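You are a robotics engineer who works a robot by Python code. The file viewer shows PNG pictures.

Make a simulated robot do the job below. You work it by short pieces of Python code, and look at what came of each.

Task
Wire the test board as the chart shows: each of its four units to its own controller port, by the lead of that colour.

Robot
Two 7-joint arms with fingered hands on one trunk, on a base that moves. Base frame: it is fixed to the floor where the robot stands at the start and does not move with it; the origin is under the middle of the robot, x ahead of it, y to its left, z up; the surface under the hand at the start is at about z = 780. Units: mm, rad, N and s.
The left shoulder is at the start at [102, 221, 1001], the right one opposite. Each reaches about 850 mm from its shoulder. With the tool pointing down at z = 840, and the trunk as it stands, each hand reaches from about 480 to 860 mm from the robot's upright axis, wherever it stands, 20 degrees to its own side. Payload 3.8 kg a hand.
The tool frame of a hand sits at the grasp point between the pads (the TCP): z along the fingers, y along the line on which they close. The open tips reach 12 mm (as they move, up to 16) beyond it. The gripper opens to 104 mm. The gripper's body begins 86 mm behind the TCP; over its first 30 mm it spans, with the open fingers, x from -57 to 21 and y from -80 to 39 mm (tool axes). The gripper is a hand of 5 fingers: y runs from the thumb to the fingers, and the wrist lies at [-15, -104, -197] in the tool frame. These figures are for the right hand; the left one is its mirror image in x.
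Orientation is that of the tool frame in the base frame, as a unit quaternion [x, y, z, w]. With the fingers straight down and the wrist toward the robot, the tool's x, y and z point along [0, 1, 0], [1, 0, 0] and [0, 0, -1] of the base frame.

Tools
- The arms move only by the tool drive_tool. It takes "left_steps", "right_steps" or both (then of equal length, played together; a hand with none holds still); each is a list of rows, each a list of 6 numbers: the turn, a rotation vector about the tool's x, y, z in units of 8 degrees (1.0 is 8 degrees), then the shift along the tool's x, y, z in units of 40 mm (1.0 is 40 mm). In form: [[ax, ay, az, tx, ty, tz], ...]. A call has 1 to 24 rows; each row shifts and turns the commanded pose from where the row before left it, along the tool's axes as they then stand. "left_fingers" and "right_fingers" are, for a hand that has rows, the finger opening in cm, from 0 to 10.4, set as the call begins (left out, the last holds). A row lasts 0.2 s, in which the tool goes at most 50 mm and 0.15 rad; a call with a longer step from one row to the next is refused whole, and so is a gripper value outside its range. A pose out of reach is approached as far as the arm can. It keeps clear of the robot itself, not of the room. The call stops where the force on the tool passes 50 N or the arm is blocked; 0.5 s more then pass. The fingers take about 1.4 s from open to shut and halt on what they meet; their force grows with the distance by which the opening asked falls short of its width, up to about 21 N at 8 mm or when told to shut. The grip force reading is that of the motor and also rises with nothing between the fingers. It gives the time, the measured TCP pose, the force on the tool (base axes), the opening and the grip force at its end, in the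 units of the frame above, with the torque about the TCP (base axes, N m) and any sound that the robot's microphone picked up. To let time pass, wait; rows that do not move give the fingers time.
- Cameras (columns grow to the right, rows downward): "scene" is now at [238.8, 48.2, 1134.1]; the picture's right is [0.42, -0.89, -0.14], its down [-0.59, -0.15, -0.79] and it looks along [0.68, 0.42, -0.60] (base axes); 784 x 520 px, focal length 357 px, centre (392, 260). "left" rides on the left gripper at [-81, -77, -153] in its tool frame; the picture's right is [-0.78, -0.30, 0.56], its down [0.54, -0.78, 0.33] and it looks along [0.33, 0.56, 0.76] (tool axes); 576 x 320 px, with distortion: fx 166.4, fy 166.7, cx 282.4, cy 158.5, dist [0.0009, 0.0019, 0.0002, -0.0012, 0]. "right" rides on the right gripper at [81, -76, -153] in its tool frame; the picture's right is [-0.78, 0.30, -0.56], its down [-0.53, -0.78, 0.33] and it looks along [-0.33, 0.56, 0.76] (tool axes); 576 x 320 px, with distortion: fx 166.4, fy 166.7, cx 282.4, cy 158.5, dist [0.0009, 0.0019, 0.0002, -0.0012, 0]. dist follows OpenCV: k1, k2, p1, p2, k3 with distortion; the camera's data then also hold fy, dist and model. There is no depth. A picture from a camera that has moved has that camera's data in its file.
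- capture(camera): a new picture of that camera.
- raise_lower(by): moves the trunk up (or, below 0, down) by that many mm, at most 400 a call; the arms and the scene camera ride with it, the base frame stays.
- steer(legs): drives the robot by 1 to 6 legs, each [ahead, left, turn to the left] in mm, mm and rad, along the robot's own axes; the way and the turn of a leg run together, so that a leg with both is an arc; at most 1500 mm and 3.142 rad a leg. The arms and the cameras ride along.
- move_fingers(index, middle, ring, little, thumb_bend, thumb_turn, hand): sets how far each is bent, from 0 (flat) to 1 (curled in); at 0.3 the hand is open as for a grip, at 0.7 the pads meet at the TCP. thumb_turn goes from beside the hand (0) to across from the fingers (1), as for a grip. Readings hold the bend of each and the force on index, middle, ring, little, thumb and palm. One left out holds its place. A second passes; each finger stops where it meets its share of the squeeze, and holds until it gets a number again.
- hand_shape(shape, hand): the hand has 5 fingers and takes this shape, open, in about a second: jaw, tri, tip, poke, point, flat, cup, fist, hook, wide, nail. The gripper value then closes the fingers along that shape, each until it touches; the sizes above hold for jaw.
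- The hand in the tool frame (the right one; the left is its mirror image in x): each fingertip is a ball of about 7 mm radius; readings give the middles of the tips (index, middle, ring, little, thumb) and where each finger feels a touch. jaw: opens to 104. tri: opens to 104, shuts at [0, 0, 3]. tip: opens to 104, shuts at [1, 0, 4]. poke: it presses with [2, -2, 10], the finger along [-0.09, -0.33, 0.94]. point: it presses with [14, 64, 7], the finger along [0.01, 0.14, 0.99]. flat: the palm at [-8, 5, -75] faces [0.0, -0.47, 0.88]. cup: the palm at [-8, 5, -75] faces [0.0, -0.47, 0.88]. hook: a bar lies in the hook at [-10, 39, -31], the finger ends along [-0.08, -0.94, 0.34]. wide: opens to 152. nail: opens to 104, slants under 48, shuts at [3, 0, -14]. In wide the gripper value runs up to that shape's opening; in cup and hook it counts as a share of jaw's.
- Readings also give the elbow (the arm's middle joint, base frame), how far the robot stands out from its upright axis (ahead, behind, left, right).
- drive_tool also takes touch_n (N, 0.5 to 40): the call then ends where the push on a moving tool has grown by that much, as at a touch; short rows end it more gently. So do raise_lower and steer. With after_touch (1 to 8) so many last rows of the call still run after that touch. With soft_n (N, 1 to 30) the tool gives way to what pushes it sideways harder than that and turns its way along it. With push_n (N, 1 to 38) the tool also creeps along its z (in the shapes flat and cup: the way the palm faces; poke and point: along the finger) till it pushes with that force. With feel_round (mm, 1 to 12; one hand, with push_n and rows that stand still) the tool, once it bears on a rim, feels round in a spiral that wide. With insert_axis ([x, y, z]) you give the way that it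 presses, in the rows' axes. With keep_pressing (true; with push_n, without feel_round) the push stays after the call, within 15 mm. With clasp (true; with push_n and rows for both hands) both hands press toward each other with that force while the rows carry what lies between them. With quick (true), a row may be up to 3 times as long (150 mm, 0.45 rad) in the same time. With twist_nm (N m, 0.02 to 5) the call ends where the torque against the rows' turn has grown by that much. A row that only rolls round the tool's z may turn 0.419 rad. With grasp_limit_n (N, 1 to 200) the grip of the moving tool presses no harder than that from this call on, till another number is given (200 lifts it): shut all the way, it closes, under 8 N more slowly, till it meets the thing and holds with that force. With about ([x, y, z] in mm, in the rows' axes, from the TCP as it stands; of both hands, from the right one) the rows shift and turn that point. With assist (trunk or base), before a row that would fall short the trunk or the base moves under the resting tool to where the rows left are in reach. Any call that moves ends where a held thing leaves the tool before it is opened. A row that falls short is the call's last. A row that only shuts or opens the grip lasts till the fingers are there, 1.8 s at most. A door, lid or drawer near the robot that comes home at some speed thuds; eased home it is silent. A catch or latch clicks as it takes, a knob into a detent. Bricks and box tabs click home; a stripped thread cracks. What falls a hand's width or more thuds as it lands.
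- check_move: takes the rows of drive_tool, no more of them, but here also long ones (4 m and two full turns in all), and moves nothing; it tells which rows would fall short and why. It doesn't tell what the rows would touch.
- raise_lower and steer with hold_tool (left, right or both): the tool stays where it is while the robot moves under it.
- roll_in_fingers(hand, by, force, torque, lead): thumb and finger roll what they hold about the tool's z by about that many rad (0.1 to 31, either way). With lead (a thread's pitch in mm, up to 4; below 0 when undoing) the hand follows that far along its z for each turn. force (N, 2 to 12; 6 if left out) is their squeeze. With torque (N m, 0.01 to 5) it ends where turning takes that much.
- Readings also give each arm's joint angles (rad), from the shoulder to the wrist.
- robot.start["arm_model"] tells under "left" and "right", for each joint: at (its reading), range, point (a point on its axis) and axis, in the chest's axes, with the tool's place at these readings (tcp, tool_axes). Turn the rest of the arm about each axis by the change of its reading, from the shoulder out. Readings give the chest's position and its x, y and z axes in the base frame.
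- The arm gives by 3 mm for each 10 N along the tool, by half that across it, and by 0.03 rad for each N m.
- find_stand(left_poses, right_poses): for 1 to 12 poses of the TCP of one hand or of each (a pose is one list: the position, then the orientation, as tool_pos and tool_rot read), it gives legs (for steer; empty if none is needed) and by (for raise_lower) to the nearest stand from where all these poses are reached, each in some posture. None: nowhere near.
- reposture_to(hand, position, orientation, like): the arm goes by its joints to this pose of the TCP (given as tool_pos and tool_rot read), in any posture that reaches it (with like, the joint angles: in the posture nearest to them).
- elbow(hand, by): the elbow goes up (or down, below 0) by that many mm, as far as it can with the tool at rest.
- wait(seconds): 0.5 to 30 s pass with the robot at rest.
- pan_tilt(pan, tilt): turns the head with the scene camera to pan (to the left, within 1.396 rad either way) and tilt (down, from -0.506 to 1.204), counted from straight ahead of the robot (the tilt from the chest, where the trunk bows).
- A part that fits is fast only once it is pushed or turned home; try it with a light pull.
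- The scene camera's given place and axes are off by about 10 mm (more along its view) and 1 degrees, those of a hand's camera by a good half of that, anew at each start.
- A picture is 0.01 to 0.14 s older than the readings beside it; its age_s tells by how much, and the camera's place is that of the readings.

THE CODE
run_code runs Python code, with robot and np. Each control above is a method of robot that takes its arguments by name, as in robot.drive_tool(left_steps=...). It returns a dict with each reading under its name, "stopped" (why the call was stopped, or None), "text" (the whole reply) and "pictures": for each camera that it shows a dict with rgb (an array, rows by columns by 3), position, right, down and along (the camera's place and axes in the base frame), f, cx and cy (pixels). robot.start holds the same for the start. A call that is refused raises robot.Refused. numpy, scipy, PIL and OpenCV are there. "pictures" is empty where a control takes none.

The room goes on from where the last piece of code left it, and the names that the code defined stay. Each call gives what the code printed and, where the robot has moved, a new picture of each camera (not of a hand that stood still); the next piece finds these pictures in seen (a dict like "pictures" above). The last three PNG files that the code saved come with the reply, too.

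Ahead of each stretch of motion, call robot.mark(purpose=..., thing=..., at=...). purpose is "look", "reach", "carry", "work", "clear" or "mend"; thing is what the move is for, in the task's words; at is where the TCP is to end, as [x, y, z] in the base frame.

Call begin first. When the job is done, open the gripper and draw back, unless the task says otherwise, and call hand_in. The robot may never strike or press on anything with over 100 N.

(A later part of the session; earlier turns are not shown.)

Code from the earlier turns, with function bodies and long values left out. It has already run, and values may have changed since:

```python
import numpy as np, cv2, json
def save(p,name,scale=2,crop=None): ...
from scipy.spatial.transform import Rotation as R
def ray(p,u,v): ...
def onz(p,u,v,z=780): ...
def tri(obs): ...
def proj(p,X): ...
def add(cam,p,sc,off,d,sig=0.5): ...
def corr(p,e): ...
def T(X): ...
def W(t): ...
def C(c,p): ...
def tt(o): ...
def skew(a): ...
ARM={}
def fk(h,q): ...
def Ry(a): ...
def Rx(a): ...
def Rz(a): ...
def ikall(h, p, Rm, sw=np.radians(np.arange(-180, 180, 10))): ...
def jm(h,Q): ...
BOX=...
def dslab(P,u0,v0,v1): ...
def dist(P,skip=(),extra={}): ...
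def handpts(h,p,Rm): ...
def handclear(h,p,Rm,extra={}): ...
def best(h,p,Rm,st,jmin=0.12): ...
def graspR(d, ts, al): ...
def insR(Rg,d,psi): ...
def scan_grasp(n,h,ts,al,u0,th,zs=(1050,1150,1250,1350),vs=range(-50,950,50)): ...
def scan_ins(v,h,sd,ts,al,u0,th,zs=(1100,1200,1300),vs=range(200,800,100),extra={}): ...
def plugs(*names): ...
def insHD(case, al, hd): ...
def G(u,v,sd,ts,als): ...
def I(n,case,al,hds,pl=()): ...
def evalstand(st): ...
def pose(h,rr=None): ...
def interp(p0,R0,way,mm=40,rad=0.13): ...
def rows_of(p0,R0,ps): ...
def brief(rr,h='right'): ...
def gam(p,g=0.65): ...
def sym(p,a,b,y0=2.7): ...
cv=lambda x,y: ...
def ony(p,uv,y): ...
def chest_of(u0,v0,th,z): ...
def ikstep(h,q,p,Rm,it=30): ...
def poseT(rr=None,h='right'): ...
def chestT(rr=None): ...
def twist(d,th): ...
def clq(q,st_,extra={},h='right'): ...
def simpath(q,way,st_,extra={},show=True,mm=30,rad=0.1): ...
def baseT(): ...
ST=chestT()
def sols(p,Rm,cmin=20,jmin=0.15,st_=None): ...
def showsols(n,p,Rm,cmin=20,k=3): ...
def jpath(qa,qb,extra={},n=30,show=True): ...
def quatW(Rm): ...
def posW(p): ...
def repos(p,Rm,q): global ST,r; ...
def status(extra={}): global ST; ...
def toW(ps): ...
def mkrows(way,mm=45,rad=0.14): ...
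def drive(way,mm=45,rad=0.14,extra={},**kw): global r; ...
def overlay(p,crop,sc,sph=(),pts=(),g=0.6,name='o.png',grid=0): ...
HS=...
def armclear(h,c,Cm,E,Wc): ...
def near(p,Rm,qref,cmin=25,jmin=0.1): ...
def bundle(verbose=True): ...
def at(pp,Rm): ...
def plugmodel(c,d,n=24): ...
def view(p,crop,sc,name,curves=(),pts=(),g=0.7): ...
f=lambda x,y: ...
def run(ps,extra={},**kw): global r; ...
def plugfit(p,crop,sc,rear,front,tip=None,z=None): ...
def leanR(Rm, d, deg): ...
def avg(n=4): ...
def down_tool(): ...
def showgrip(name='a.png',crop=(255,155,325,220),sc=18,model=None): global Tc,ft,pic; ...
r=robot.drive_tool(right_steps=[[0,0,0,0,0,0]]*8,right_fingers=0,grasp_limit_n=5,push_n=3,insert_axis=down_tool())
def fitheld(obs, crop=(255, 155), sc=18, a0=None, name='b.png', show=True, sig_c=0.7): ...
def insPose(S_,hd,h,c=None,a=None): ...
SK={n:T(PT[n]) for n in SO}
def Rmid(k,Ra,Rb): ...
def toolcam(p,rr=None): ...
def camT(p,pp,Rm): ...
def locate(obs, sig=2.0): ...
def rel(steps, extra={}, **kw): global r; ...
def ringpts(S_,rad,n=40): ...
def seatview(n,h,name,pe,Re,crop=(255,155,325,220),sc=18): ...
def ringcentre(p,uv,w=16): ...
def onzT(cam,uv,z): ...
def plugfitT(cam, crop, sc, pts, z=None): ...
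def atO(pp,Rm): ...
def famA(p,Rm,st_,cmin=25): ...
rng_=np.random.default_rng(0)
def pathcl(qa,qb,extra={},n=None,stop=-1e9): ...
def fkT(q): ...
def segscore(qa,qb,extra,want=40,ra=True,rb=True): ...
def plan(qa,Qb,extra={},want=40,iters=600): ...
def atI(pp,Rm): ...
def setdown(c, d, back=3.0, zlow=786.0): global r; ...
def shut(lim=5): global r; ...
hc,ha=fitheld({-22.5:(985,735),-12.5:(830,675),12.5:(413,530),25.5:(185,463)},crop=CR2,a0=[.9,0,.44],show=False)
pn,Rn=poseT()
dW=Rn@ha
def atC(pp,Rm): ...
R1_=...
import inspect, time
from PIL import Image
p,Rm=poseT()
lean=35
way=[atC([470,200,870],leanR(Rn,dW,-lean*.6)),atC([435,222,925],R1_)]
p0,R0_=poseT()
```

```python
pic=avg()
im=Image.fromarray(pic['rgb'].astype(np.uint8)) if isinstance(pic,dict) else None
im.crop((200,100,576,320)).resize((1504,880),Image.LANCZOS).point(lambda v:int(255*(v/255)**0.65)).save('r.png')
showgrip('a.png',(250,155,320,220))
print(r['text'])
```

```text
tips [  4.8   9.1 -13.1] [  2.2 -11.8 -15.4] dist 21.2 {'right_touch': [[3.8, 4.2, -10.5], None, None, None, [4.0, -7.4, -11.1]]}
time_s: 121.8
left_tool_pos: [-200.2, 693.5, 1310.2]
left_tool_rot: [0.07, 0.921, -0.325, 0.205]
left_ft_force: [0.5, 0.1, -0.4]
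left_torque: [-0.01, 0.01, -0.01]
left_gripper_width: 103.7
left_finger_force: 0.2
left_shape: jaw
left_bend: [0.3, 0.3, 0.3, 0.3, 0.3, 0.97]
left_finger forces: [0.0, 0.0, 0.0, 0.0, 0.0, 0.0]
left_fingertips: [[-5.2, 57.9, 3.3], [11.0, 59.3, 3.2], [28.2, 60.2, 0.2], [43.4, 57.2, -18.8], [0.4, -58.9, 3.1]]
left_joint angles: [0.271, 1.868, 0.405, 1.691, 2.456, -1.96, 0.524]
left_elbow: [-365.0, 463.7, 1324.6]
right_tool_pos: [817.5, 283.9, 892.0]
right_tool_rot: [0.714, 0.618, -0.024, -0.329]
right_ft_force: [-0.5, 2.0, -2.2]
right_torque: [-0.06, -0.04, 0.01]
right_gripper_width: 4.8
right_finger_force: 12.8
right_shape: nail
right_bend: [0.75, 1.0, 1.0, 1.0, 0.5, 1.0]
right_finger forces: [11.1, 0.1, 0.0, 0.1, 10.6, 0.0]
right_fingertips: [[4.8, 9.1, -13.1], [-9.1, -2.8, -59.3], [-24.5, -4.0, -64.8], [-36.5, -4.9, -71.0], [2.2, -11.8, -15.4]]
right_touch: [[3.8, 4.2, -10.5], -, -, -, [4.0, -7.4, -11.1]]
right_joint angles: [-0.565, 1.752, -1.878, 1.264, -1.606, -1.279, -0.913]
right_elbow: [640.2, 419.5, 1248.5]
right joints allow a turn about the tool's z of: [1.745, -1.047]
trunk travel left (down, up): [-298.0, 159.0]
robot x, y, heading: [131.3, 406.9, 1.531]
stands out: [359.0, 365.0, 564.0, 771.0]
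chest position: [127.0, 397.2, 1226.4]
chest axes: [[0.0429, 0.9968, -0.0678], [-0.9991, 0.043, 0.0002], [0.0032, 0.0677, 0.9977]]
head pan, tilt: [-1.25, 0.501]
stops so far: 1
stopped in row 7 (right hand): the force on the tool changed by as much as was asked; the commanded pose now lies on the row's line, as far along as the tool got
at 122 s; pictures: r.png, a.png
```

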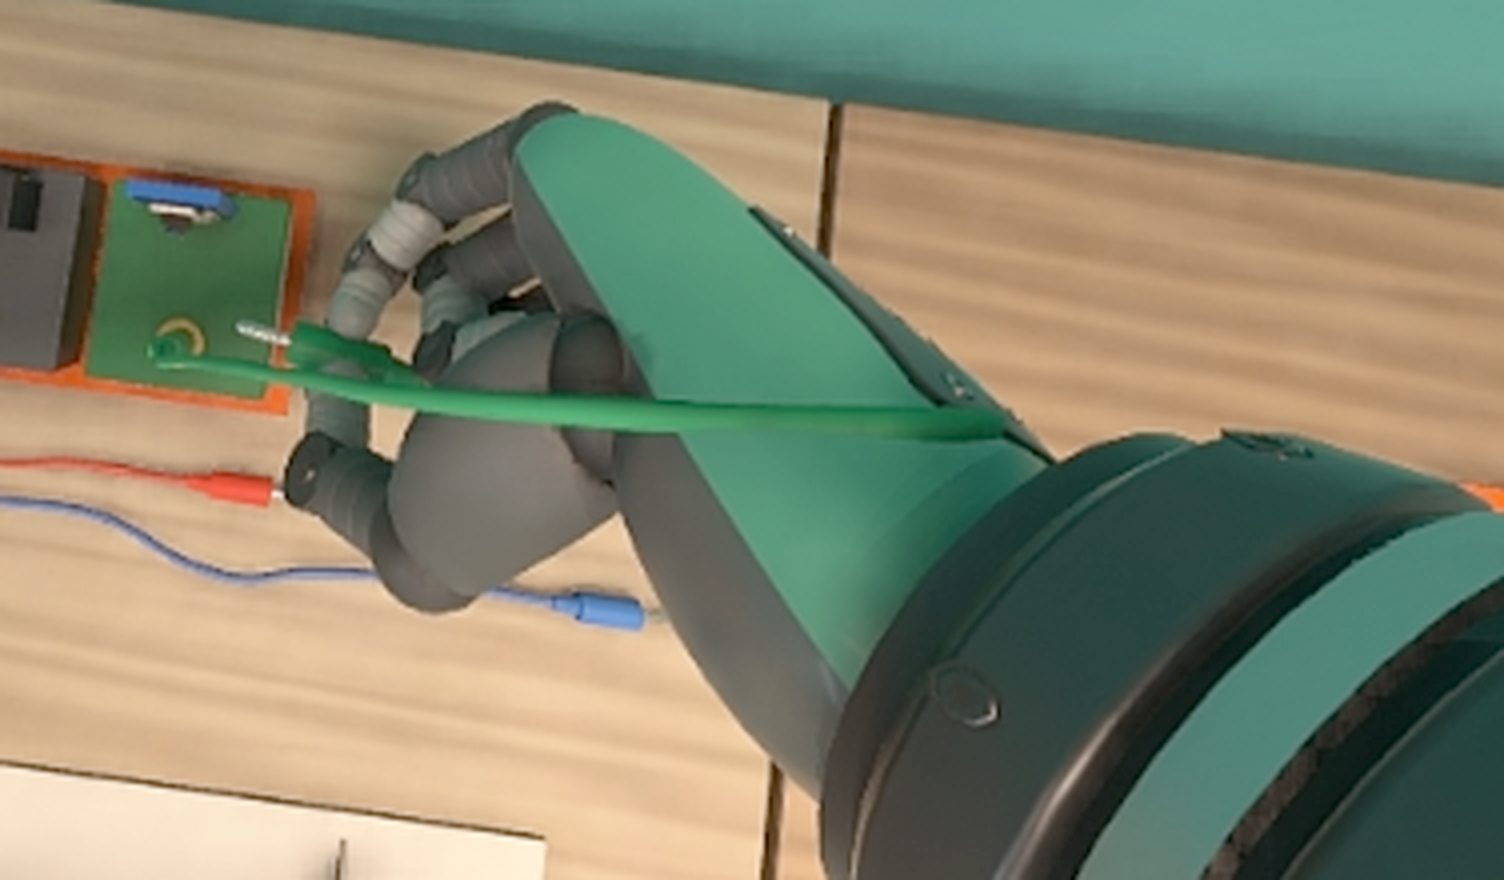

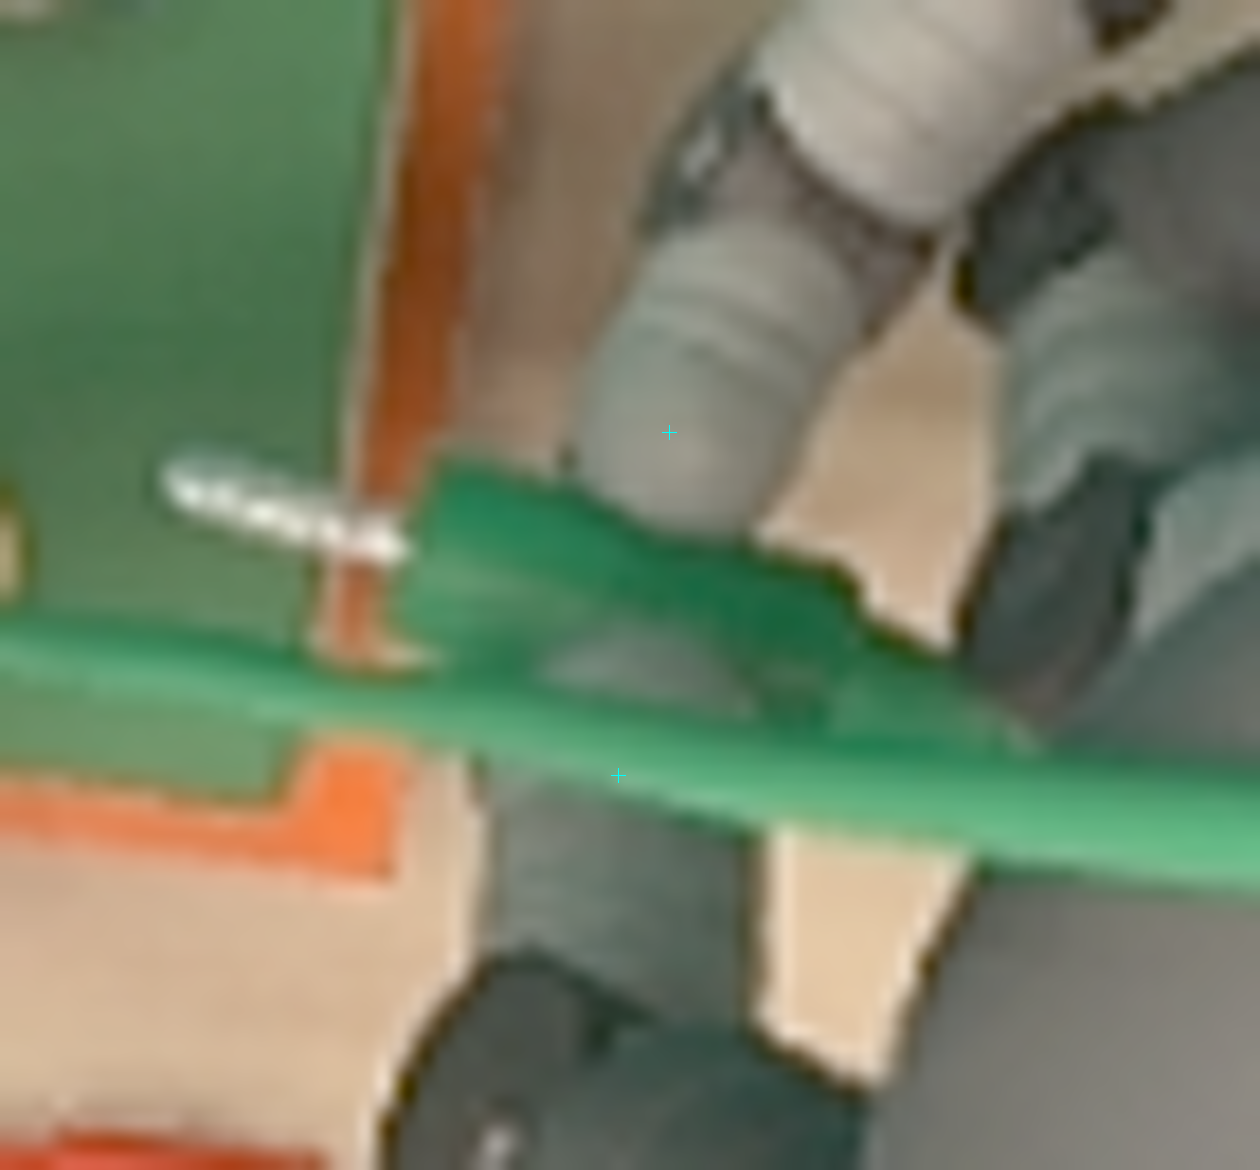

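```python
p0,R0_=poseT();q=np.array(r['right_joint angles'])
ex=plugs('camera')
print('socket in tool',R0_.T@(SK['camera']+[0,0,42]-p0))
way=[atC([385,228,900],R0_),atC([352,285,900],R0_),atC([350,380,905],R0_)]
simpath(q,way,ST,ex)
for w in way:
    print(w[1].T@(SK['camera']+[0,0,42]-w[0]), np.linalg.norm(w[0]+w[1]@[0,-20,-150]-SK['camera']-[0,0,42]))
print(np.linalg.norm(p0+R0_@[0,-20,-150]-SK['camera']-[0,0,42]))
Rz=lambda d:R.from_rotvec([0,0,np.radians(d)]).as_matrix()
way2=[atC([385,228,900],R0_),atC([352,285,900],Rz(10)@leanR(Rn,dW,-25)),atC([350,400,915],Rz(25)@leanR(Rn,dW,-15))]
simpath(q,way2,ST,ex)
for w in way2:
    print(w[1].T@(SK['camera']+[0,0,42]-w[0]), np.linalg.norm(w[0]+w[1]@[0,-20,-150]-SK['camera']-[0,0,42]))
```

```text
socket in tool [30.94 -3.35 55.14]
   -> [380.5  230.86 887.65] q [-0.55, 1.85, -1.86, 1.57, -1.58, -1.25, -1.13] elbow [ 297.63  403.01 1272.71] arm 102 (end 102) hand 40 ('pl_camera', 0) err 0.0
   -> [347.5  287.86 887.65] q [-0.54, 2.03, -1.76, 1.84, -1.56, -1.13, -1.25] elbow [ 291.41  433.95 1311.05] arm 73 (end 73) hand 18 ('pl_camera', 1) err 0.0
   -> [345.5  382.86 892.65] q [-0.52, 2.26, -1.56, 2.06, -1.51, -0.92, -1.24] elbow [ 270.19  476.89 1358.81] arm 75 (end 75) hand 23 ('pl_camera', 1) err 0.0
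[45.57 50.41 22.25] 191.5840659503037
[ 11.17  88.89 -18.66] 170.97081843643886
[-69.35 110.65 -64.45] 170.87164763745898
208.13196155270433
   -> [380.5  230.86 887.65] q [-0.55, 1.85, -1.86, 1.57, -1.58, -1.25, -1.13] elbow [ 297.63  403.01 1272.71] arm 102 (end 102) hand 40 ('pl_camera', 0) err 0.0
   -> [348.2  287.08 887.27] q [-0.52, 2.01, -1.77, 1.84, -1.54, -1.17, -1.45] elbow [ 291.78  430.56 1309.3 ] arm 71 (end 71) hand 15 ('pl_camera', 1) err 0.0
   -> [348.   401.62 901.8 ] q [-0.47, 2.27, -1.58, 2.1, -1.43, -1.04, -1.78] elbow [ 266.69  471.55 1366.37] arm 68 (end 68) hand 34 ('pl_camera', 1) err 0.0
[45.57 50.41 22.25] 191.5840659503037
[ -4.65  88.85 -17.16] 171.8009566351104
[-140.22   66.91  -42.66] 196.81944815271865
at 122 s; pictures: none, as the robot has not moved
```

```python
way=[atC([385,228,903],R0_),atC([350,285,908],Rz(5)@leanR(Rn,dW,-28)),atC([348,375,915],Rz(15)@leanR(Rn,dW,-20))]
simpath(q,way,ST,ex)
run(interp(p0,R0_,way,25,0.1),extra=ex,touch_n=3)
```

```text
-> [380.5  230.86 890.65] q [-0.56, 1.86, -1.86, 1.57, -1.58, -1.26, -1.13] elbow [ 297.54  404.09 1274.11] arm 104 (end 104) hand 41 ('pl_camera', 0) err 0.0
   -> [345.72 287.45 895.48] q [-0.54, 2.04, -1.78, 1.85, -1.56, -1.16, -1.34] elbow [ 290.5   436.27 1314.18] arm 77 (end 77) hand 21 ('pl_camera', 1) err 0.0
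   -> [345.16 376.84 901.98] q [-0.49, 2.25, -1.62, 2.09, -1.44, -1.03, -1.6] elbow [ 269.63  471.38 1361.01] arm 67 (end 67) hand 36 ('pl_camera', 1) err 0.0
stop: None t 131.0 tcpT [344.43 377.1  904.  ] z-axis [-0.32, 0.43, -0.84] F [-0.    0.51 -0.4 ] w 4.5 grip 6.3 [5.6, 0.1, 0.0, 0.0, 5.5, 0.0]
   q [-0.497, 2.258, -1.618, 2.094, -1.445, -1.033, -1.595] elbow [ 269.39  471.74 1360.3 ] armcl 66 hand 67 ('chart', 20) chest [-213.15  459.19 1226.4 ]
   ['stops so far: 1']
   pinch [348.81 372.67 917.86] err [-0.73  0.26  2.02] rot 0.008
at 131 s; pictures: scene, right
```

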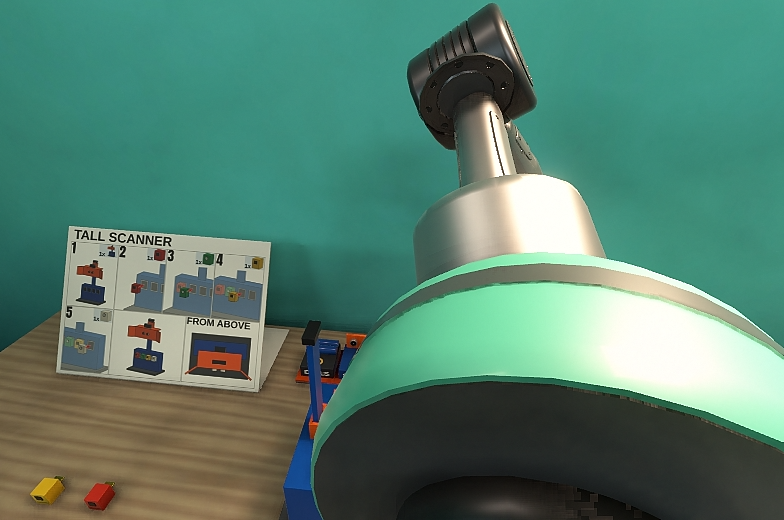

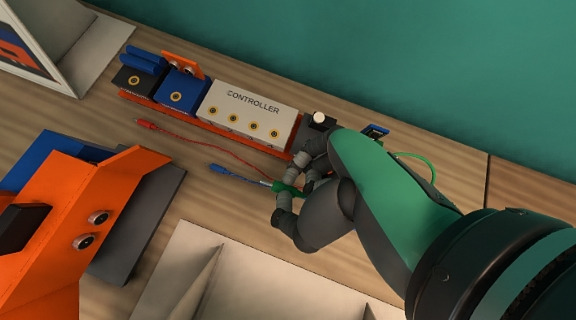

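```python
showgrip('a.png',(250,155,320,220))
im=Image.fromarray(pic['rgb'].astype(np.uint8))
im.crop((100,30,460,240)).resize((1440,840),Image.LANCZOS).point(lambda v:int(255*(v/255)**0.65)).save('r.png')
im.crop((190,90,300,170)).resize((1320,960),Image.BICUBIC).point(lambda v:int(255*(v/255)**0.65)).save('c.png')
```

```text
tips [  2.9   8.4 -12.5] [  2.2 -11.8 -15.4] dist 20.4 {'right_touch': [[2.8, 4.7, -12.8], None, None, None, [3.1, -6.7, -12.0]]}
at 131 s; pictures: a.png, r.png, c.png
```

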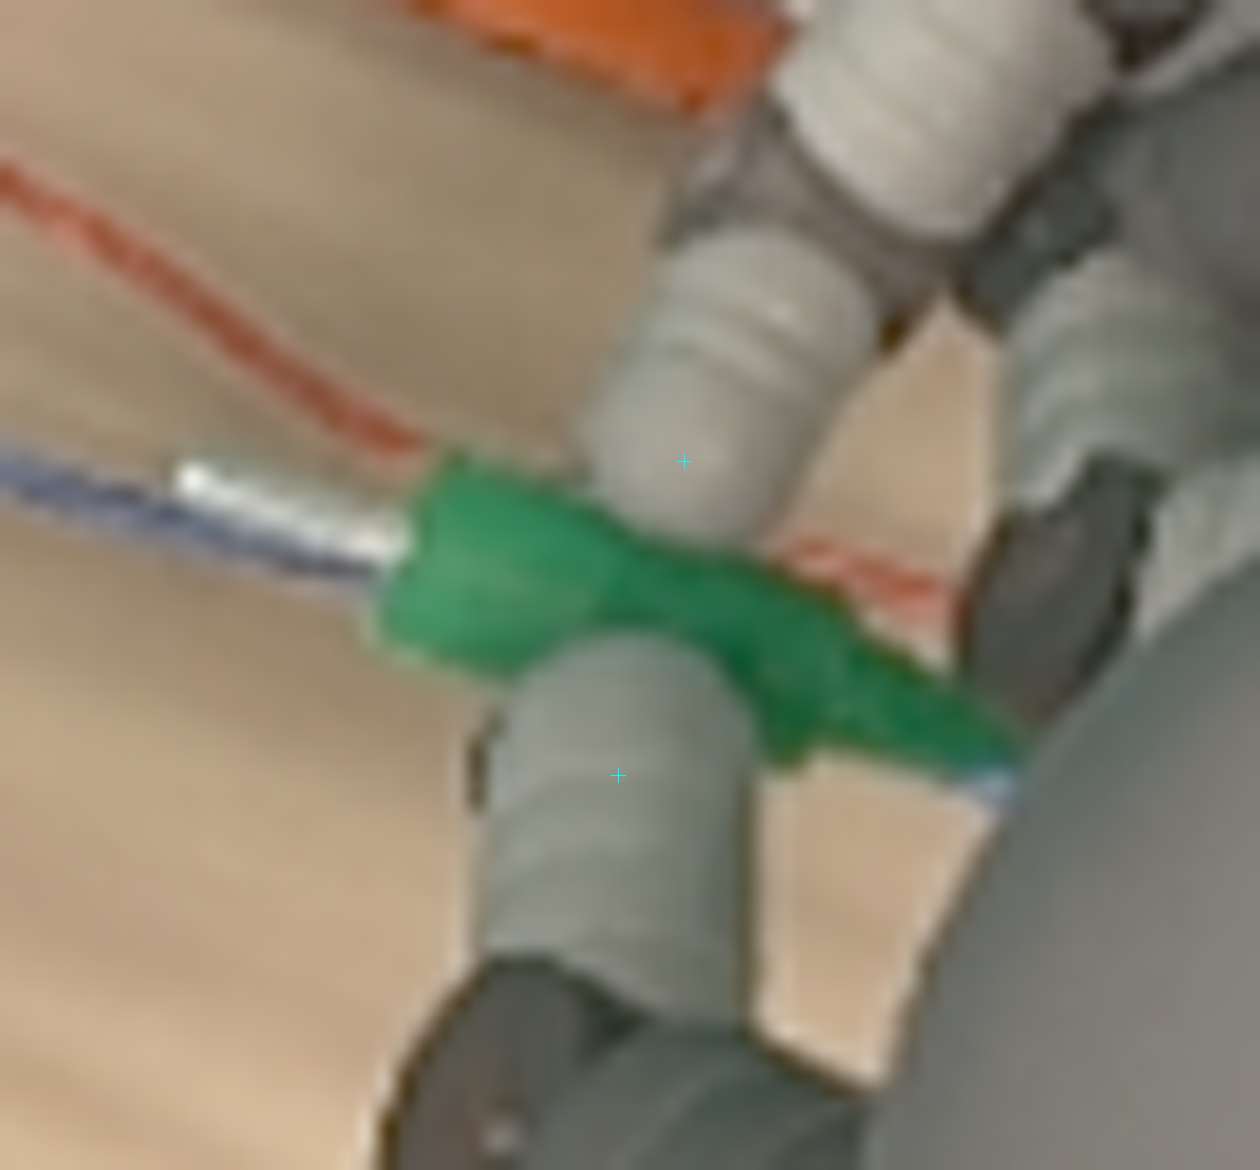

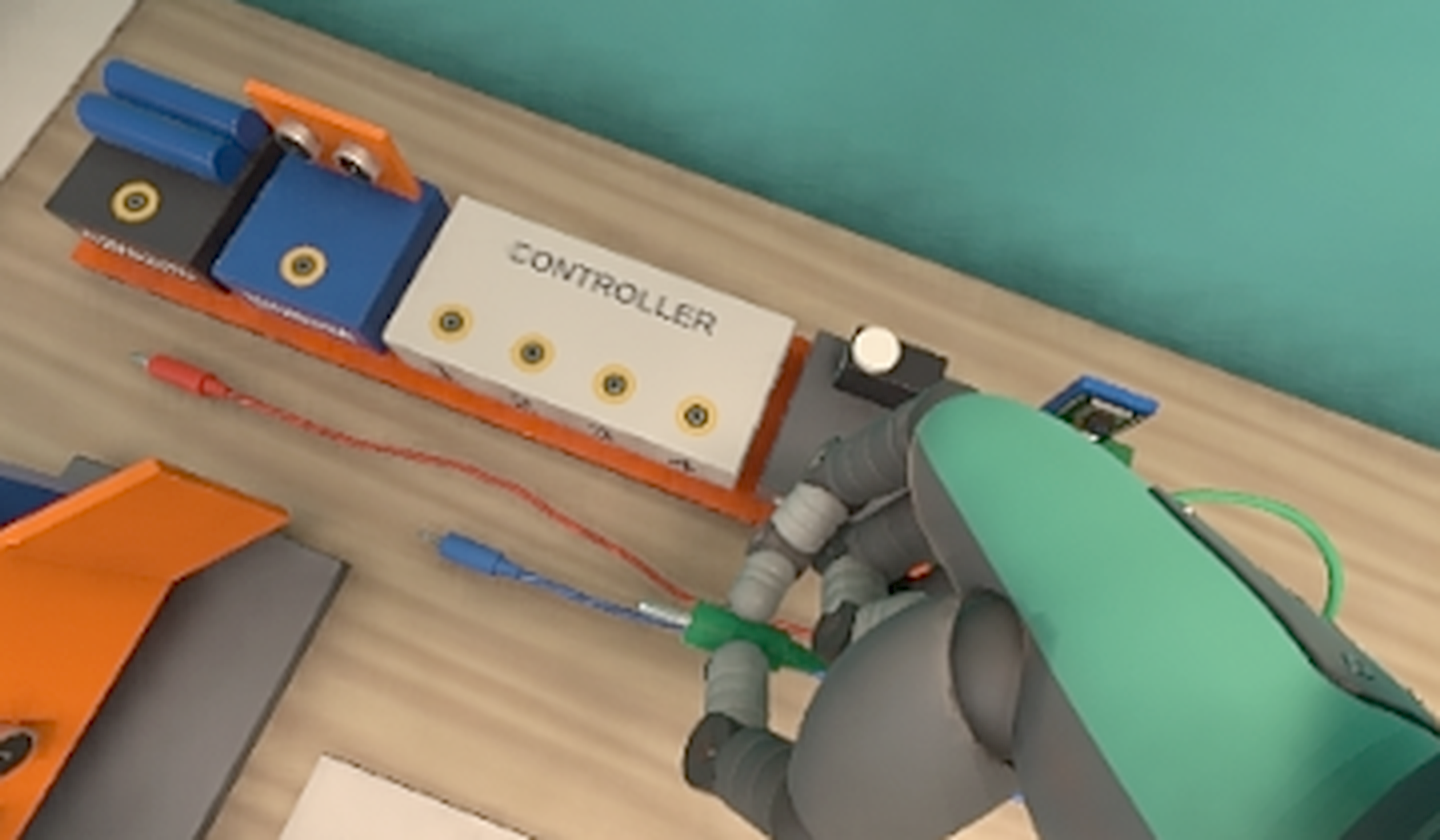

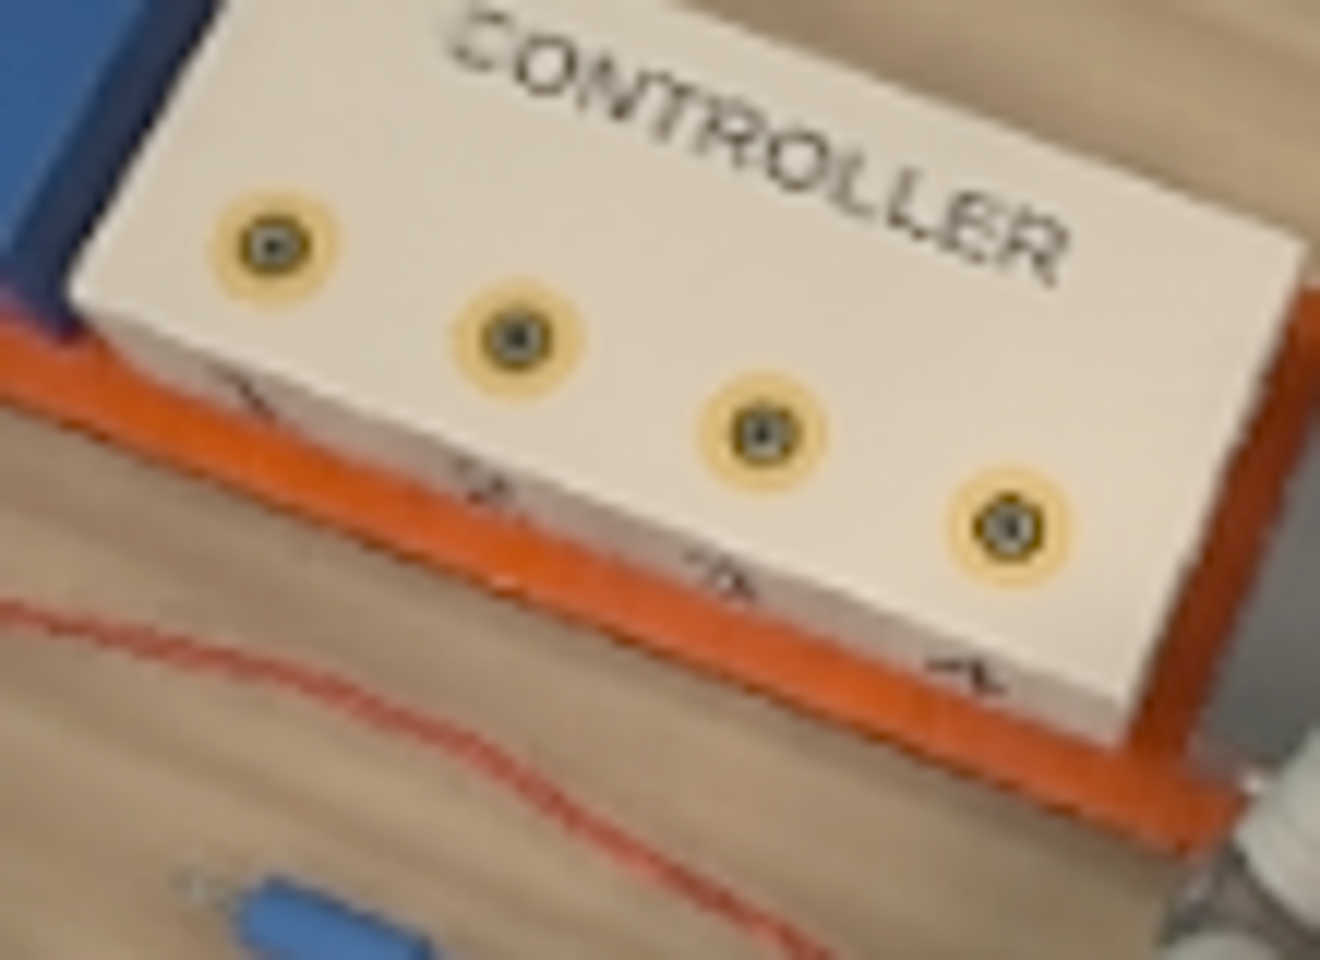

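```python
c_,a_=fitheld({25.5:(178,472),12.5:(415,553),-12.5:(828,682),-22.5:(1005,748)},crop=(250,155),a0=[0.93,-0.07,0.36])
```

```text
centre [  3.5   -2.19 -12.17] axis [0.889, -0.037, 0.456] alpha 27.1 tip [25.74 -3.1  -0.77] +- [1.09 1.26 2.69] contact [  2.95  -1.   -12.4 ] cost 6.1
at 131 s; pictures: b.png
```

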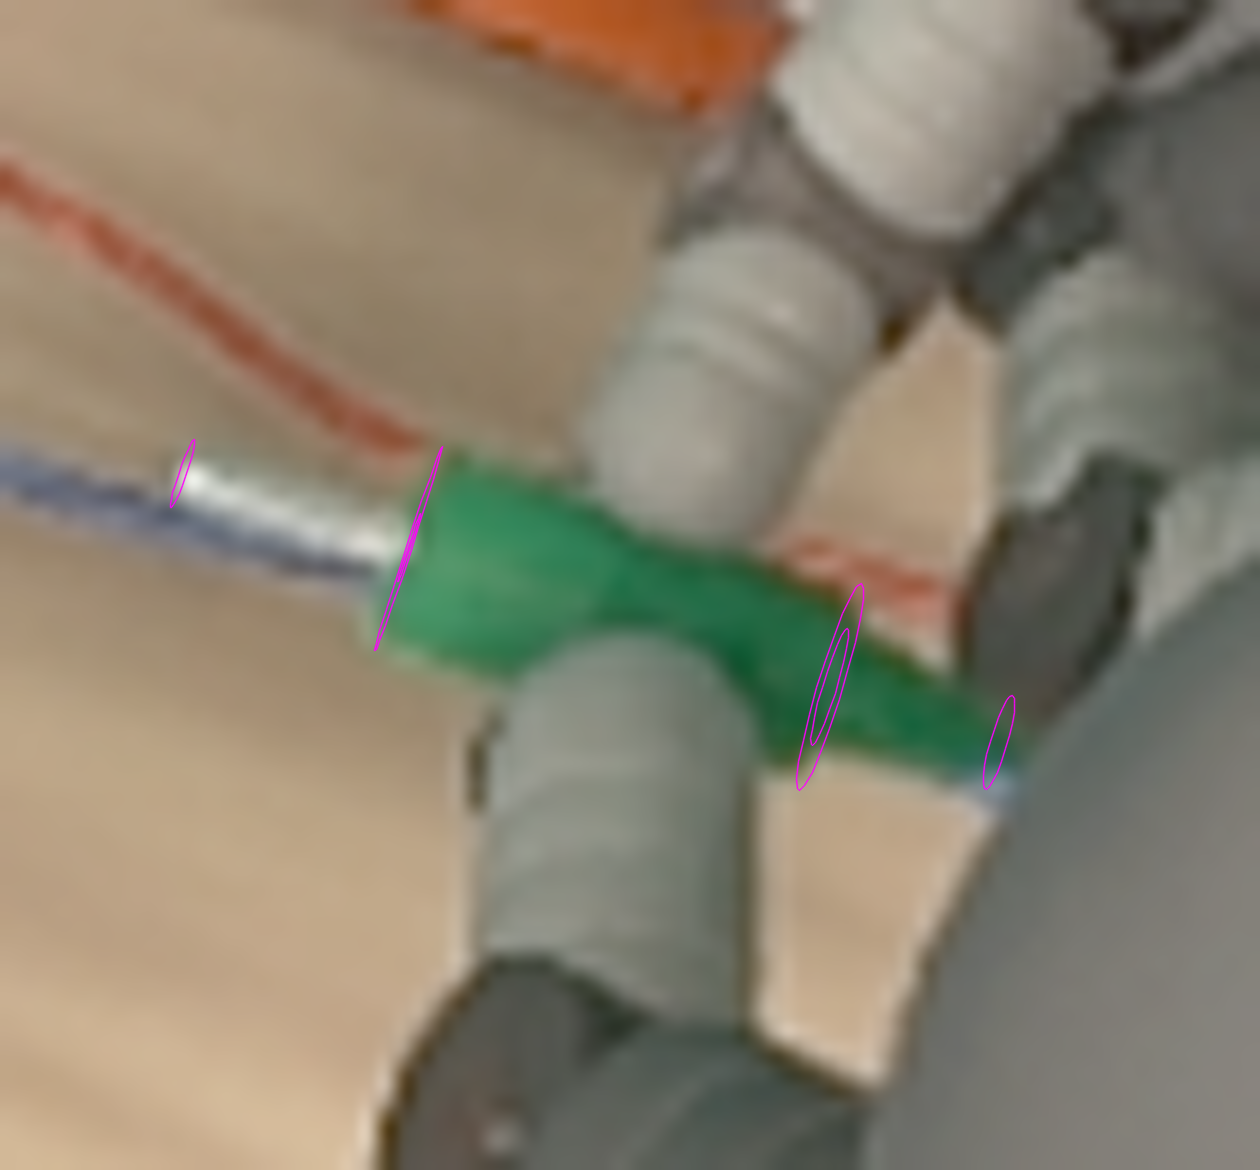

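```python
hc,ha=c_,np.array([np.cos(np.radians(25)),-0.04,np.sin(np.radians(25))]);ha/=np.linalg.norm(ha)
from scipy.optimize import minimize
print(HS); print(ARM['right']['rng'])
NC=22;LC=378.
CB=[BOX[k] for k in ('board','fsonar','fservo','fcam','fcells','scanbody','scanor','wingB','wall')]
CBa=np.array(CB,float);Cc=(CBa[:,0::2]+CBa[:,1::2])/2;Ch=(CBa[:,1::2]-CBa[:,0::2])/2
def cordsolve(X,e0,d0,e1,d1,sph=None,Lg=70.,it=150):
    # quasi-static cord between two relief ends e (outward directions d); d1=None leaves that end's direction free
    l=LC/NC;B=Lg**3
    def f(x):
        P=np.vstack([e0-l*d0,e0,x.reshape(-1,3),e1,e1-l*d1]);G=np.zeros_like(P)
        K=P[2:]-2*P[1:-1]+P[:-2];kb=B/l**3;E=.5*kb*(K**2).sum();G[2:]+=kb*K;G[1:-1]-=2*kb*K;G[:-2]+=kb*K
        S_=np.diff(P,axis=0);n=np.linalg.norm(S_,axis=1);ks=kb*12;E+=.5*ks*((n-l)**2).sum();g=(ks*(n-l)/n)[:,None]*S_;G[1:]+=g;G[:-1]-=g
        E+=l*P[:,2].sum();G[:,2]+=l
        kc=kb*3;pen=np.maximum(0,784-P[:,2]);E+=.5*kc*(pen**2).sum();G[:,2]-=kc*pen
        D=P[:,None]-Cc;Q=Ch+2-np.abs(D);m=Q.min(2);ii,jj=np.where(m>0)
        for i,j in zip(ii,jj):
            Qq=Q[i,j].copy()
            if D[i,j,2]<0:Qq[2]=1e9
            k=Qq.argmin();E+=.5*kc*Qq[k]**2;G[i,k]-=kc*Qq[k]*np.sign(D[i,j,k])
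        if sph is not None:
            D=P[3:-3,None]-sph[0];n=np.linalg.norm(D,axis=2);pen=np.maximum(0,sph[1]+2-n);E+=.5*kc*(pen**2).sum();G[3:-3]-=(kc*(pen/n)[:,:,None]*D).sum(1)
        return E,G[2:-2].ravel()
    o=minimize(f,X[1:-1].ravel(),jac=True,method='L-BFGS-B',options=dict(maxiter=it))
    return np.vstack([e0,o.x.reshape(-1,3),e1])
def cordinit(e0,d0,e1,d1,bulge=(0,0,0)):
    t=np.linspace(0,1,NC+1)[:,None];s=110
    return (1-t)**3*e0+3*(1-t)**2*t*(e0+s*d0+bulge)+3*(1-t)*t**2*(e1+s*d1+bulge)+t**3*e1
def cordrun(X,poses,fixed,c=None,a=None,contact=True,Lg=70.):
    c=hc if c is None else c;a=ha if a is None else a;out=[];cl=[]
    for p,Rm in poses:
        e1=p+Rm@(c-22.5*a);d1=-Rm@a;sph=handpts('right',p,Rm)
        X=X+np.linspace(0,1,NC+1)[:,None]**2*(e1-X[-1])
        X=cordsolve(X,fixed[0],fixed[1],e1,d1,sph if contact else None,Lg);out.append(X)
        cl.append((np.linalg.norm(X[:-3,None]-sph[0],axis=2)-sph[1]).min())
    return out,np.array(cl)
seated=lambda n:(SK[n]+[0,0,35.],np.array([0,0,1.]))
p0,R0_=poseT();e1=p0+R0_@(hc-22.5*ha)
X0=cordinit(*seated('camera'),e1,-R0_@ha,bulge=np.array([0,-60,0]))
t0=time.time();X0=cordrun(X0,[(p0,R0_)]*3,seated('camera'))[0][-1];print(time.time()-t0);print(X0.round(0))
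view(camT(pic,p0,R0_),(100,30,560,300),3,'a.png',[X0])
```

```text
[[   4.    31.   -18.     8. ]
 [   5.    47.   -35.    10. ]
 [   6.    26.   -78.    13. ]
 [   3.   -38.   -16.     8.5]
 [   0.   -50.   -55.    11. ]
 [   0.   -38.   -90.    21. ]
 [ -11.    24.   -32.     9. ]
 [ -29.    22.   -37.     9. ]
 [ -47.    20.   -48.     8.5]
 [ -10.     2.   -30.     8. ]
 [ -27.     0.   -39.     8. ]
 [ -42.     0.   -46.     7.5]
 [ -44.    16.   -82.    14. ]
 [ -15.     5.   -95.    22. ]
 [ -40.   -20.  -100.    18. ]
 [ -15.   -45.  -125.    34. ]
 [ -15.   -71.  -153.    38. ]
 [  86.   -83.  -163.    21. ]
 [  45.   -80.  -165.    10. ]
 [  20.   -80.  -165.    10. ]
 [ -15.  -104.  -197.    48. ]]
[[-1.15  2.97]
 [-0.4   2.57]
 [-2.57  2.57]
 [ 0.03  2.51]
 [-2.86  2.86]
 [-2.01  2.01]
 [-3.    3.  ]]
0.2824113368988037
[[434. 271. 855.]
 [432. 261. 868.]
 [429. 245. 872.]
 [426. 228. 868.]
 [421. 215. 859.]
 [416. 204. 847.]
 [409. 198. 832.]
 [401. 196. 817.]
 [392. 199. 803.]
 [381. 206. 792.]
 [370. 218. 785.]
 [361. 232. 784.]
 [353. 246. 787.]
 [347. 260. 795.]
 [343. 273. 807.]
 [342. 283. 820.]
 [342. 292. 835.]
 [342. 300. 850.]
 [344. 308. 866.]
 [345. 316. 881.]
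 [347. 325. 895.]
 [348. 337. 908.]
 [348. 352. 916.]]
at 131 s; pictures: a.png
```

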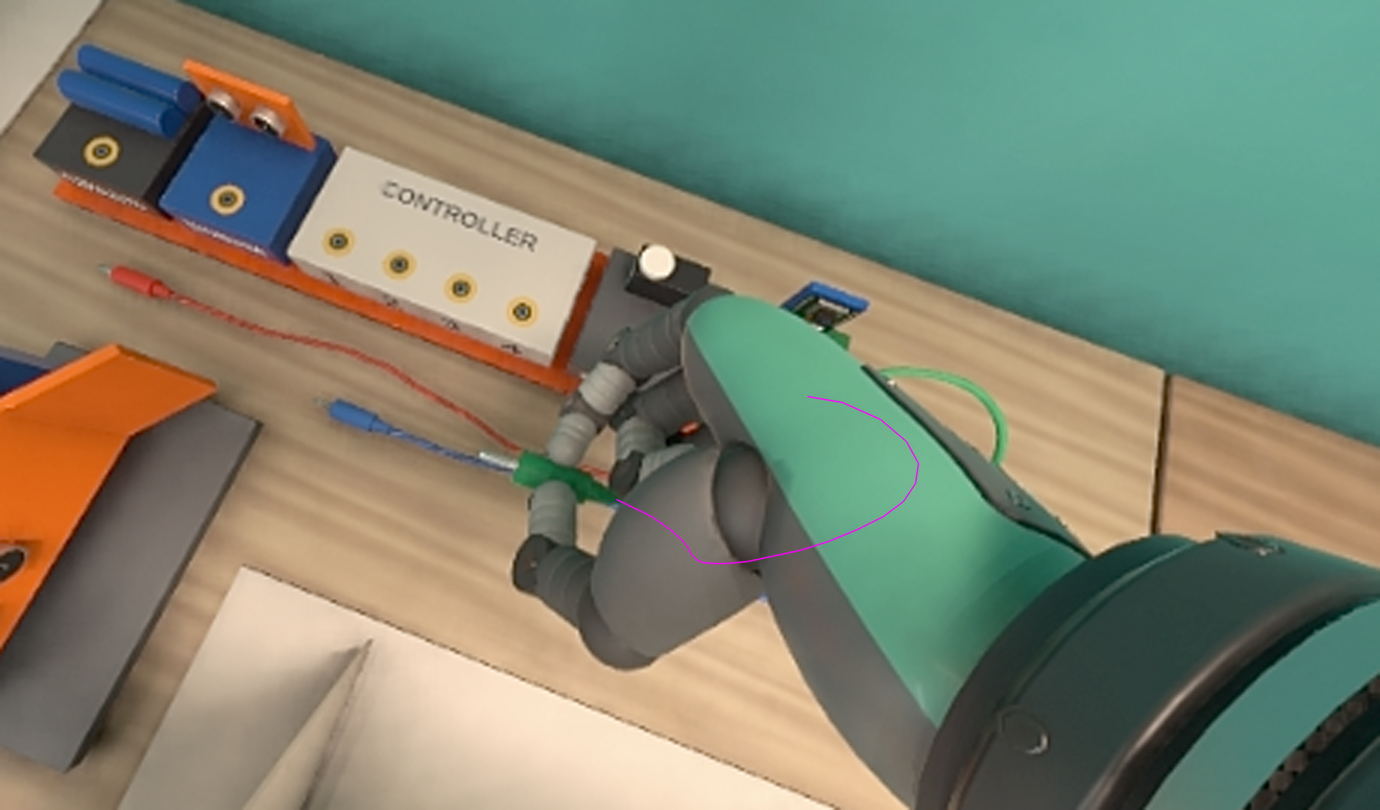

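```python
cs=[]
for Lg in (90,115,150,220):
    X=cordinit(*seated('camera'),e1,-R0_@ha,bulge=np.array([0,-60,0]))
    X=cordrun(X,[(p0,R0_)]*6,seated('camera'),Lg=Lg)[0][-1];cs.append(X);print(Lg,X[::3].round(0).tolist())
view(camT(pic,p0,R0_),(100,30,560,300),3,'a.png',cs)
```

```text
90 [[434.0, 271.0, 855.0], [429.0, 236.0, 887.0], [408.0, 191.0, 878.0], [371.0, 178.0, 848.0], [337.0, 209.0, 833.0], [327.0, 256.0, 850.0], [336.0, 295.0, 881.0], [347.0, 336.0, 910.0]]
115 [[434.0, 271.0, 855.0], [436.0, 247.0, 899.0], [423.0, 205.0, 924.0], [383.0, 176.0, 928.0], [338.0, 190.0, 916.0], [322.0, 236.0, 907.0], [332.0, 286.0, 908.0], [346.0, 336.0, 914.0]]
150 [[434.0, 271.0, 855.0], [439.0, 254.0, 903.0], [434.0, 221.0, 941.0], [400.0, 193.0, 965.0], [352.0, 200.0, 963.0], [328.0, 239.0, 943.0], [334.0, 286.0, 925.0], [346.0, 335.0, 916.0]]
220 [[434.0, 271.0, 855.0], [441.0, 257.0, 904.0], [439.0, 229.0, 947.0], [410.0, 205.0, 979.0], [361.0, 209.0, 982.0], [334.0, 244.0, 959.0], [336.0, 288.0, 933.0], [347.0, 336.0, 917.0]]
at 131 s; pictures: a.png
```

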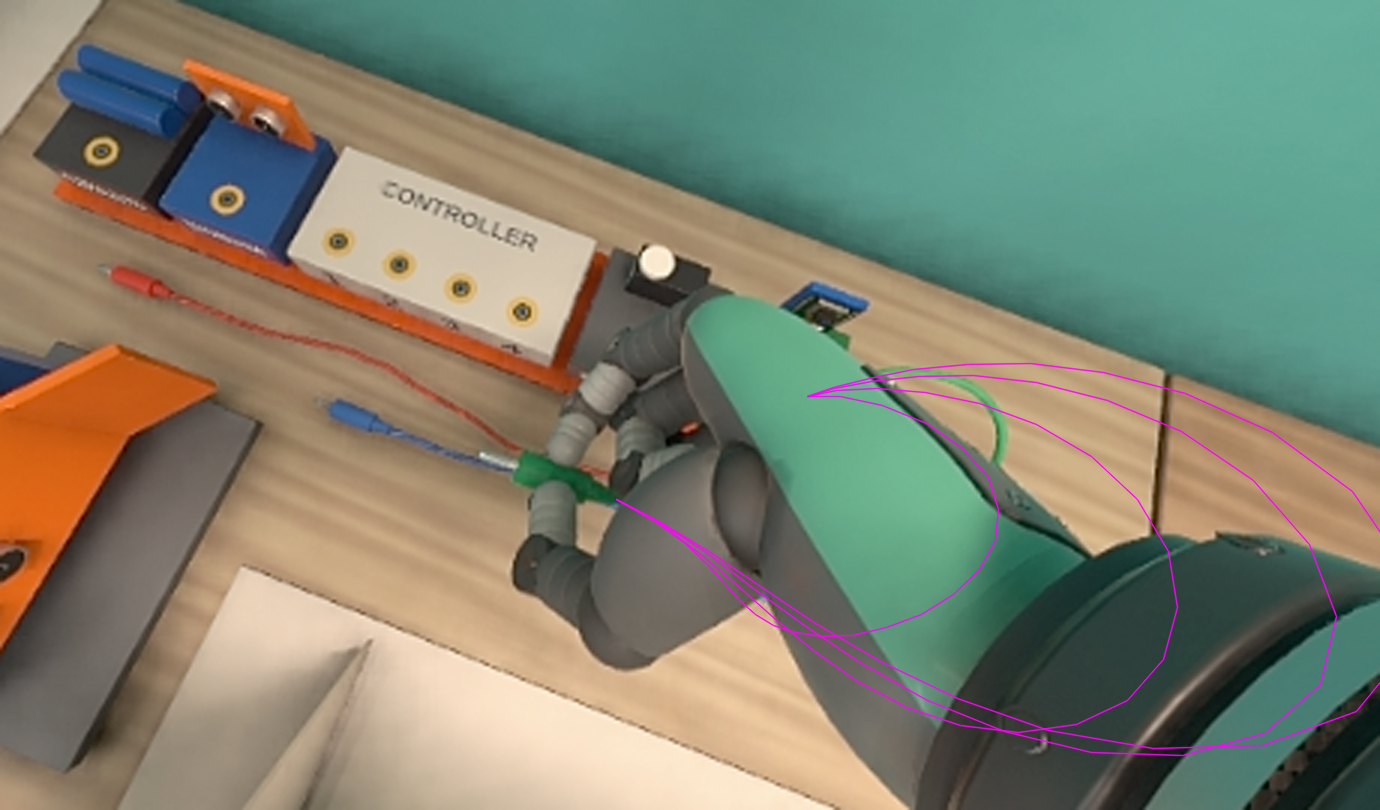

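```python
LG=92.;X0=cordrun(cs[0],[(p0,R0_)]*3,seated('camera'),Lg=LG)[0][-1]
q=np.array(r['right_joint angles'])
pH,RH=insPose(SK['p1'],-150,60)
Q,cl,E=sols(pH,RH,20)
for sg in (1,-1):
    m=Q[:,5]*sg>0;print(sg,m.sum());
    Qs=Q[m];o=np.argsort(Qs[:,2]);print(np.c_[Qs[o],cl[m][o]][::max(1,len(o)//8)].round(2))
def jposes(qs,step=0.15):
    out=[]
    for qa,qb in zip(qs[:-1],qs[1:]):
        n=int(np.abs(np.array(qb)-qa).max()/step)+1
        out+=[fkT(qa+(np.array(qb)-qa)*k/n) for k in range(1,n+1)]
    return out
print(fkT(q))
```

```text
1 35
[[ 1.54  2.41 -2.27  1.9   0.7   0.51 -0.77 45.43]
 [ 1.27  2.26 -2.22  1.9   1.08  0.67 -1.02 65.48]
 [ 0.92  2.12 -2.09  1.9   1.34  0.88 -1.13 70.33]
 [ 0.47  2.03 -1.83  1.9   1.53  1.09 -1.16 70.33]
 [-0.09  2.01 -1.48  1.9   1.71  1.3  -1.15 70.33]
 [-0.6   2.07 -1.16  1.9   1.88  1.51 -1.1  70.33]
 [-1.    2.19 -0.97  1.9   2.06  1.71 -1.02 70.33]
 [ 2.43  1.04  2.04  1.9   1.92  1.56 -1.08 70.33]
 [ 2.06  0.92  2.2   1.9   2.11  1.76 -0.99 69.25]]
-1 35
[[ 1.54  2.41 -2.27  1.9  -2.44 -0.51  2.37 45.43]
 [ 1.27  2.26 -2.22  1.9  -2.06 -0.67  2.12 65.48]
 [ 0.92  2.12 -2.09  1.9  -1.8  -0.88  2.01 70.33]
 [ 0.47  2.03 -1.83  1.9  -1.61 -1.09  1.98 70.33]
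 [-0.09  2.01 -1.48  1.9  -1.43 -1.3   1.99 70.33]
 [-0.6   2.07 -1.16  1.9  -1.26 -1.51  2.04 70.33]
 [-1.    2.19 -0.97  1.9  -1.08 -1.71  2.12 70.33]
 [ 2.43  1.04  2.04  1.9  -1.22 -1.56  2.06 70.33]
 [ 2.06  0.92  2.2   1.9  -1.03 -1.76  2.15 69.25]]
(array([343.15, 377.43, 904.03]), array([[ 0.13,  0.94, -0.32],
       [ 0.9 ,  0.02,  0.43],
       [ 0.41, -0.35, -0.84]]))
at 131 s; pictures: none, as the robot has not moved
```

```python
def cordproxy(qa,qb,anchor,c=None,a=None,n=None,dmax=315):
    c=hc if c is None else c;a=ha if a is None else a
    n=n or max(5,int(np.abs(np.array(qb)-qa).max()/0.2));t=np.linspace(0,1,10)[:,None];out=[]
    for k in np.linspace(0,1,n):
        p,Rm=fkT(qa+(qb-qa)*k);e=p+Rm@(c-22.5*a);g=e-Rm@a*45-[0,0,12];P,rad=handpts('right',p,Rm);S_=g+(anchor-g)*t
        out.append(((np.linalg.norm(S_[:,None]-P,axis=2)-rad).min(),np.linalg.norm(g-anchor)+45+40))
    return np.array(out)
def plan2(qa,Qb,anchor,extra={},want=40,iters=500,nv=1,cw=22,seeds=None,dmax=355):
    res=[];rg=ARM['right']['rng']
    for qb in np.atleast_2d(Qb):
        def f(V):
            qs=[qa,*V,qb];s=150*len(V)
            for i in range(len(qs)-1):
                s+=segscore(qs[i],qs[i+1],extra,want,i==0,i==len(qs)-2)[0];cp=cordproxy(qs[i],qs[i+1],anchor)
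                s+=np.maximum(0,cw-cp[:,0]).max()*25+np.maximum(0,cp[:,1]-dmax).max()*15
            return s
        V=np.array([qa+(qb-qa)*(k+1)/(nv+1) for k in range(nv)]) if seeds is None else np.array(seeds);fv=f(V);sg=0.3
        for it in range(iters):
            Wv=np.clip(V+rng_.normal(0,sg,V.shape)*(rng_.random(V.shape)<0.5),rg[:,0]+.1,rg[:,1]-.1);fw=f(Wv)
            if fw<fv: V,fv=Wv,fw
            sg=max(0.05,sg*0.993)
        res.append((fv,V,qb));print('score %.0f'%fv,V.round(2).tolist(),[fkT(v)[0].round(0).tolist() for v in V],qb.round(2).tolist())
    return res
anc=SK['camera']+[0,0,75.]
qA=near(pH,RH,[0.2,2,-1.6,1.9,1.6,1.2,-1.15]);qB=near(pH,RH,[-0.3,2,-1.4,1.9,-1.35,-1.4,2.0])
for qb in (qA,qB):
    print(np.round(segscore(q,qb,ex)),cordproxy(q,qb,anc).round(0).T.tolist())
t0=time.time();res=plan2(q,[qA,qB],anc,ex,iters=400);print(time.time()-t0)
for fv,V,qb in res:
    Xs,cl=cordrun(X0,jposes([q,*V,qb]),seated('camera'),Lg=LG);print(cl.round(0).tolist());print(Xs[-1][::2].round(0).tolist())
```

```text
pick [0.19, 2.01, -1.66, 1.9, 1.62, 1.2, -1.16] cl 70 [ 276.97  367.4  1319.82]
  pick [-0.22, 2.02, -1.39, 1.9, -1.39, -1.36, 2.0] cl 70 [ 287.33  415.17 1317.92]
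[3042.   -1.  146.   99.  592.] [[15.0, 10.0, 3.0, 2.0, -2.0, 3.0, 5.0, 5.0, 7.0, 6.0, 2.0, -7.0, -1.0, 6.0, 4.0], [177.0, 151.0, 145.0, 158.0, 177.0, 198.0, 218.0, 239.0, 260.0, 280.0, 301.0, 320.0, 337.0, 350.0, 358.0]]
[1077.   27.   28.    0.  210.] [[15.0, 12.0, 10.0, 7.0, 4.0, 0.0, -2.0, -2.0, 0.0, 1.0, 4.0, 4.0, 4.0, 2.0, 3.0, 3.0, 4.0], [177.0, 190.0, 204.0, 220.0, 236.0, 253.0, 268.0, 283.0, 297.0, 309.0, 320.0, 329.0, 337.0, 344.0, 349.0, 354.0, 358.0]]
score 2122 [[-0.45, 2.47, -1.56, 1.77, 0.51, 0.44, -1.76]] [[513.0, 289.0, 997.0]] [0.19, 2.01, -1.66, 1.9, 1.62, 1.2, -1.16]
score 1841 [[-0.24, 2.47, -1.59, 2.07, -1.3, -0.89, -0.4]] [[481.0, 462.0, 1014.0]] [-0.22, 2.02, -1.39, 1.9, -1.39, -1.36, 2.0]
21.891661405563354
[31.0, 29.0, 27.0, 24.0, 21.0, 20.0, 18.0, 18.0, 12.0, 15.0, 6.0, 6.0, 4.0, 7.0, 12.0, 8.0, 7.0, 2.0, 2.0, 3.0, 2.0, 2.0]
[[434.0, 271.0, 855.0], [424.0, 282.0, 885.0], [403.0, 303.0, 901.0], [381.0, 329.0, 902.0], [362.0, 357.0, 895.0], [349.0, 388.0, 890.0], [345.0, 421.0, 895.0], [351.0, 452.0, 909.0], [365.0, 476.0, 928.0], [386.0, 498.0, 944.0], [411.0, 520.0, 949.0], [431.0, 536.0, 929.0]]
[29.0, 28.0, 27.0, 26.0, 26.0, 25.0, 23.0, 22.0, 21.0, 17.0, 13.0, 9.0, 5.0, 2.0, 2.0, 1.0, 2.0, 2.0, 2.0, 2.0, 2.0, 2.0, 2.0, 1.0, 2.0]
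[[434.0, 271.0, 855.0], [422.0, 283.0, 884.0], [400.0, 305.0, 897.0], [376.0, 330.0, 899.0], [357.0, 357.0, 894.0], [346.0, 389.0, 890.0], [344.0, 423.0, 893.0], [352.0, 453.0, 907.0], [366.0, 477.0, 927.0], [386.0, 499.0, 944.0], [411.0, 521.0, 949.0], [431.0, 536.0, 929.0]]
at 131 s; pictures: none, as the robot has not moved
```

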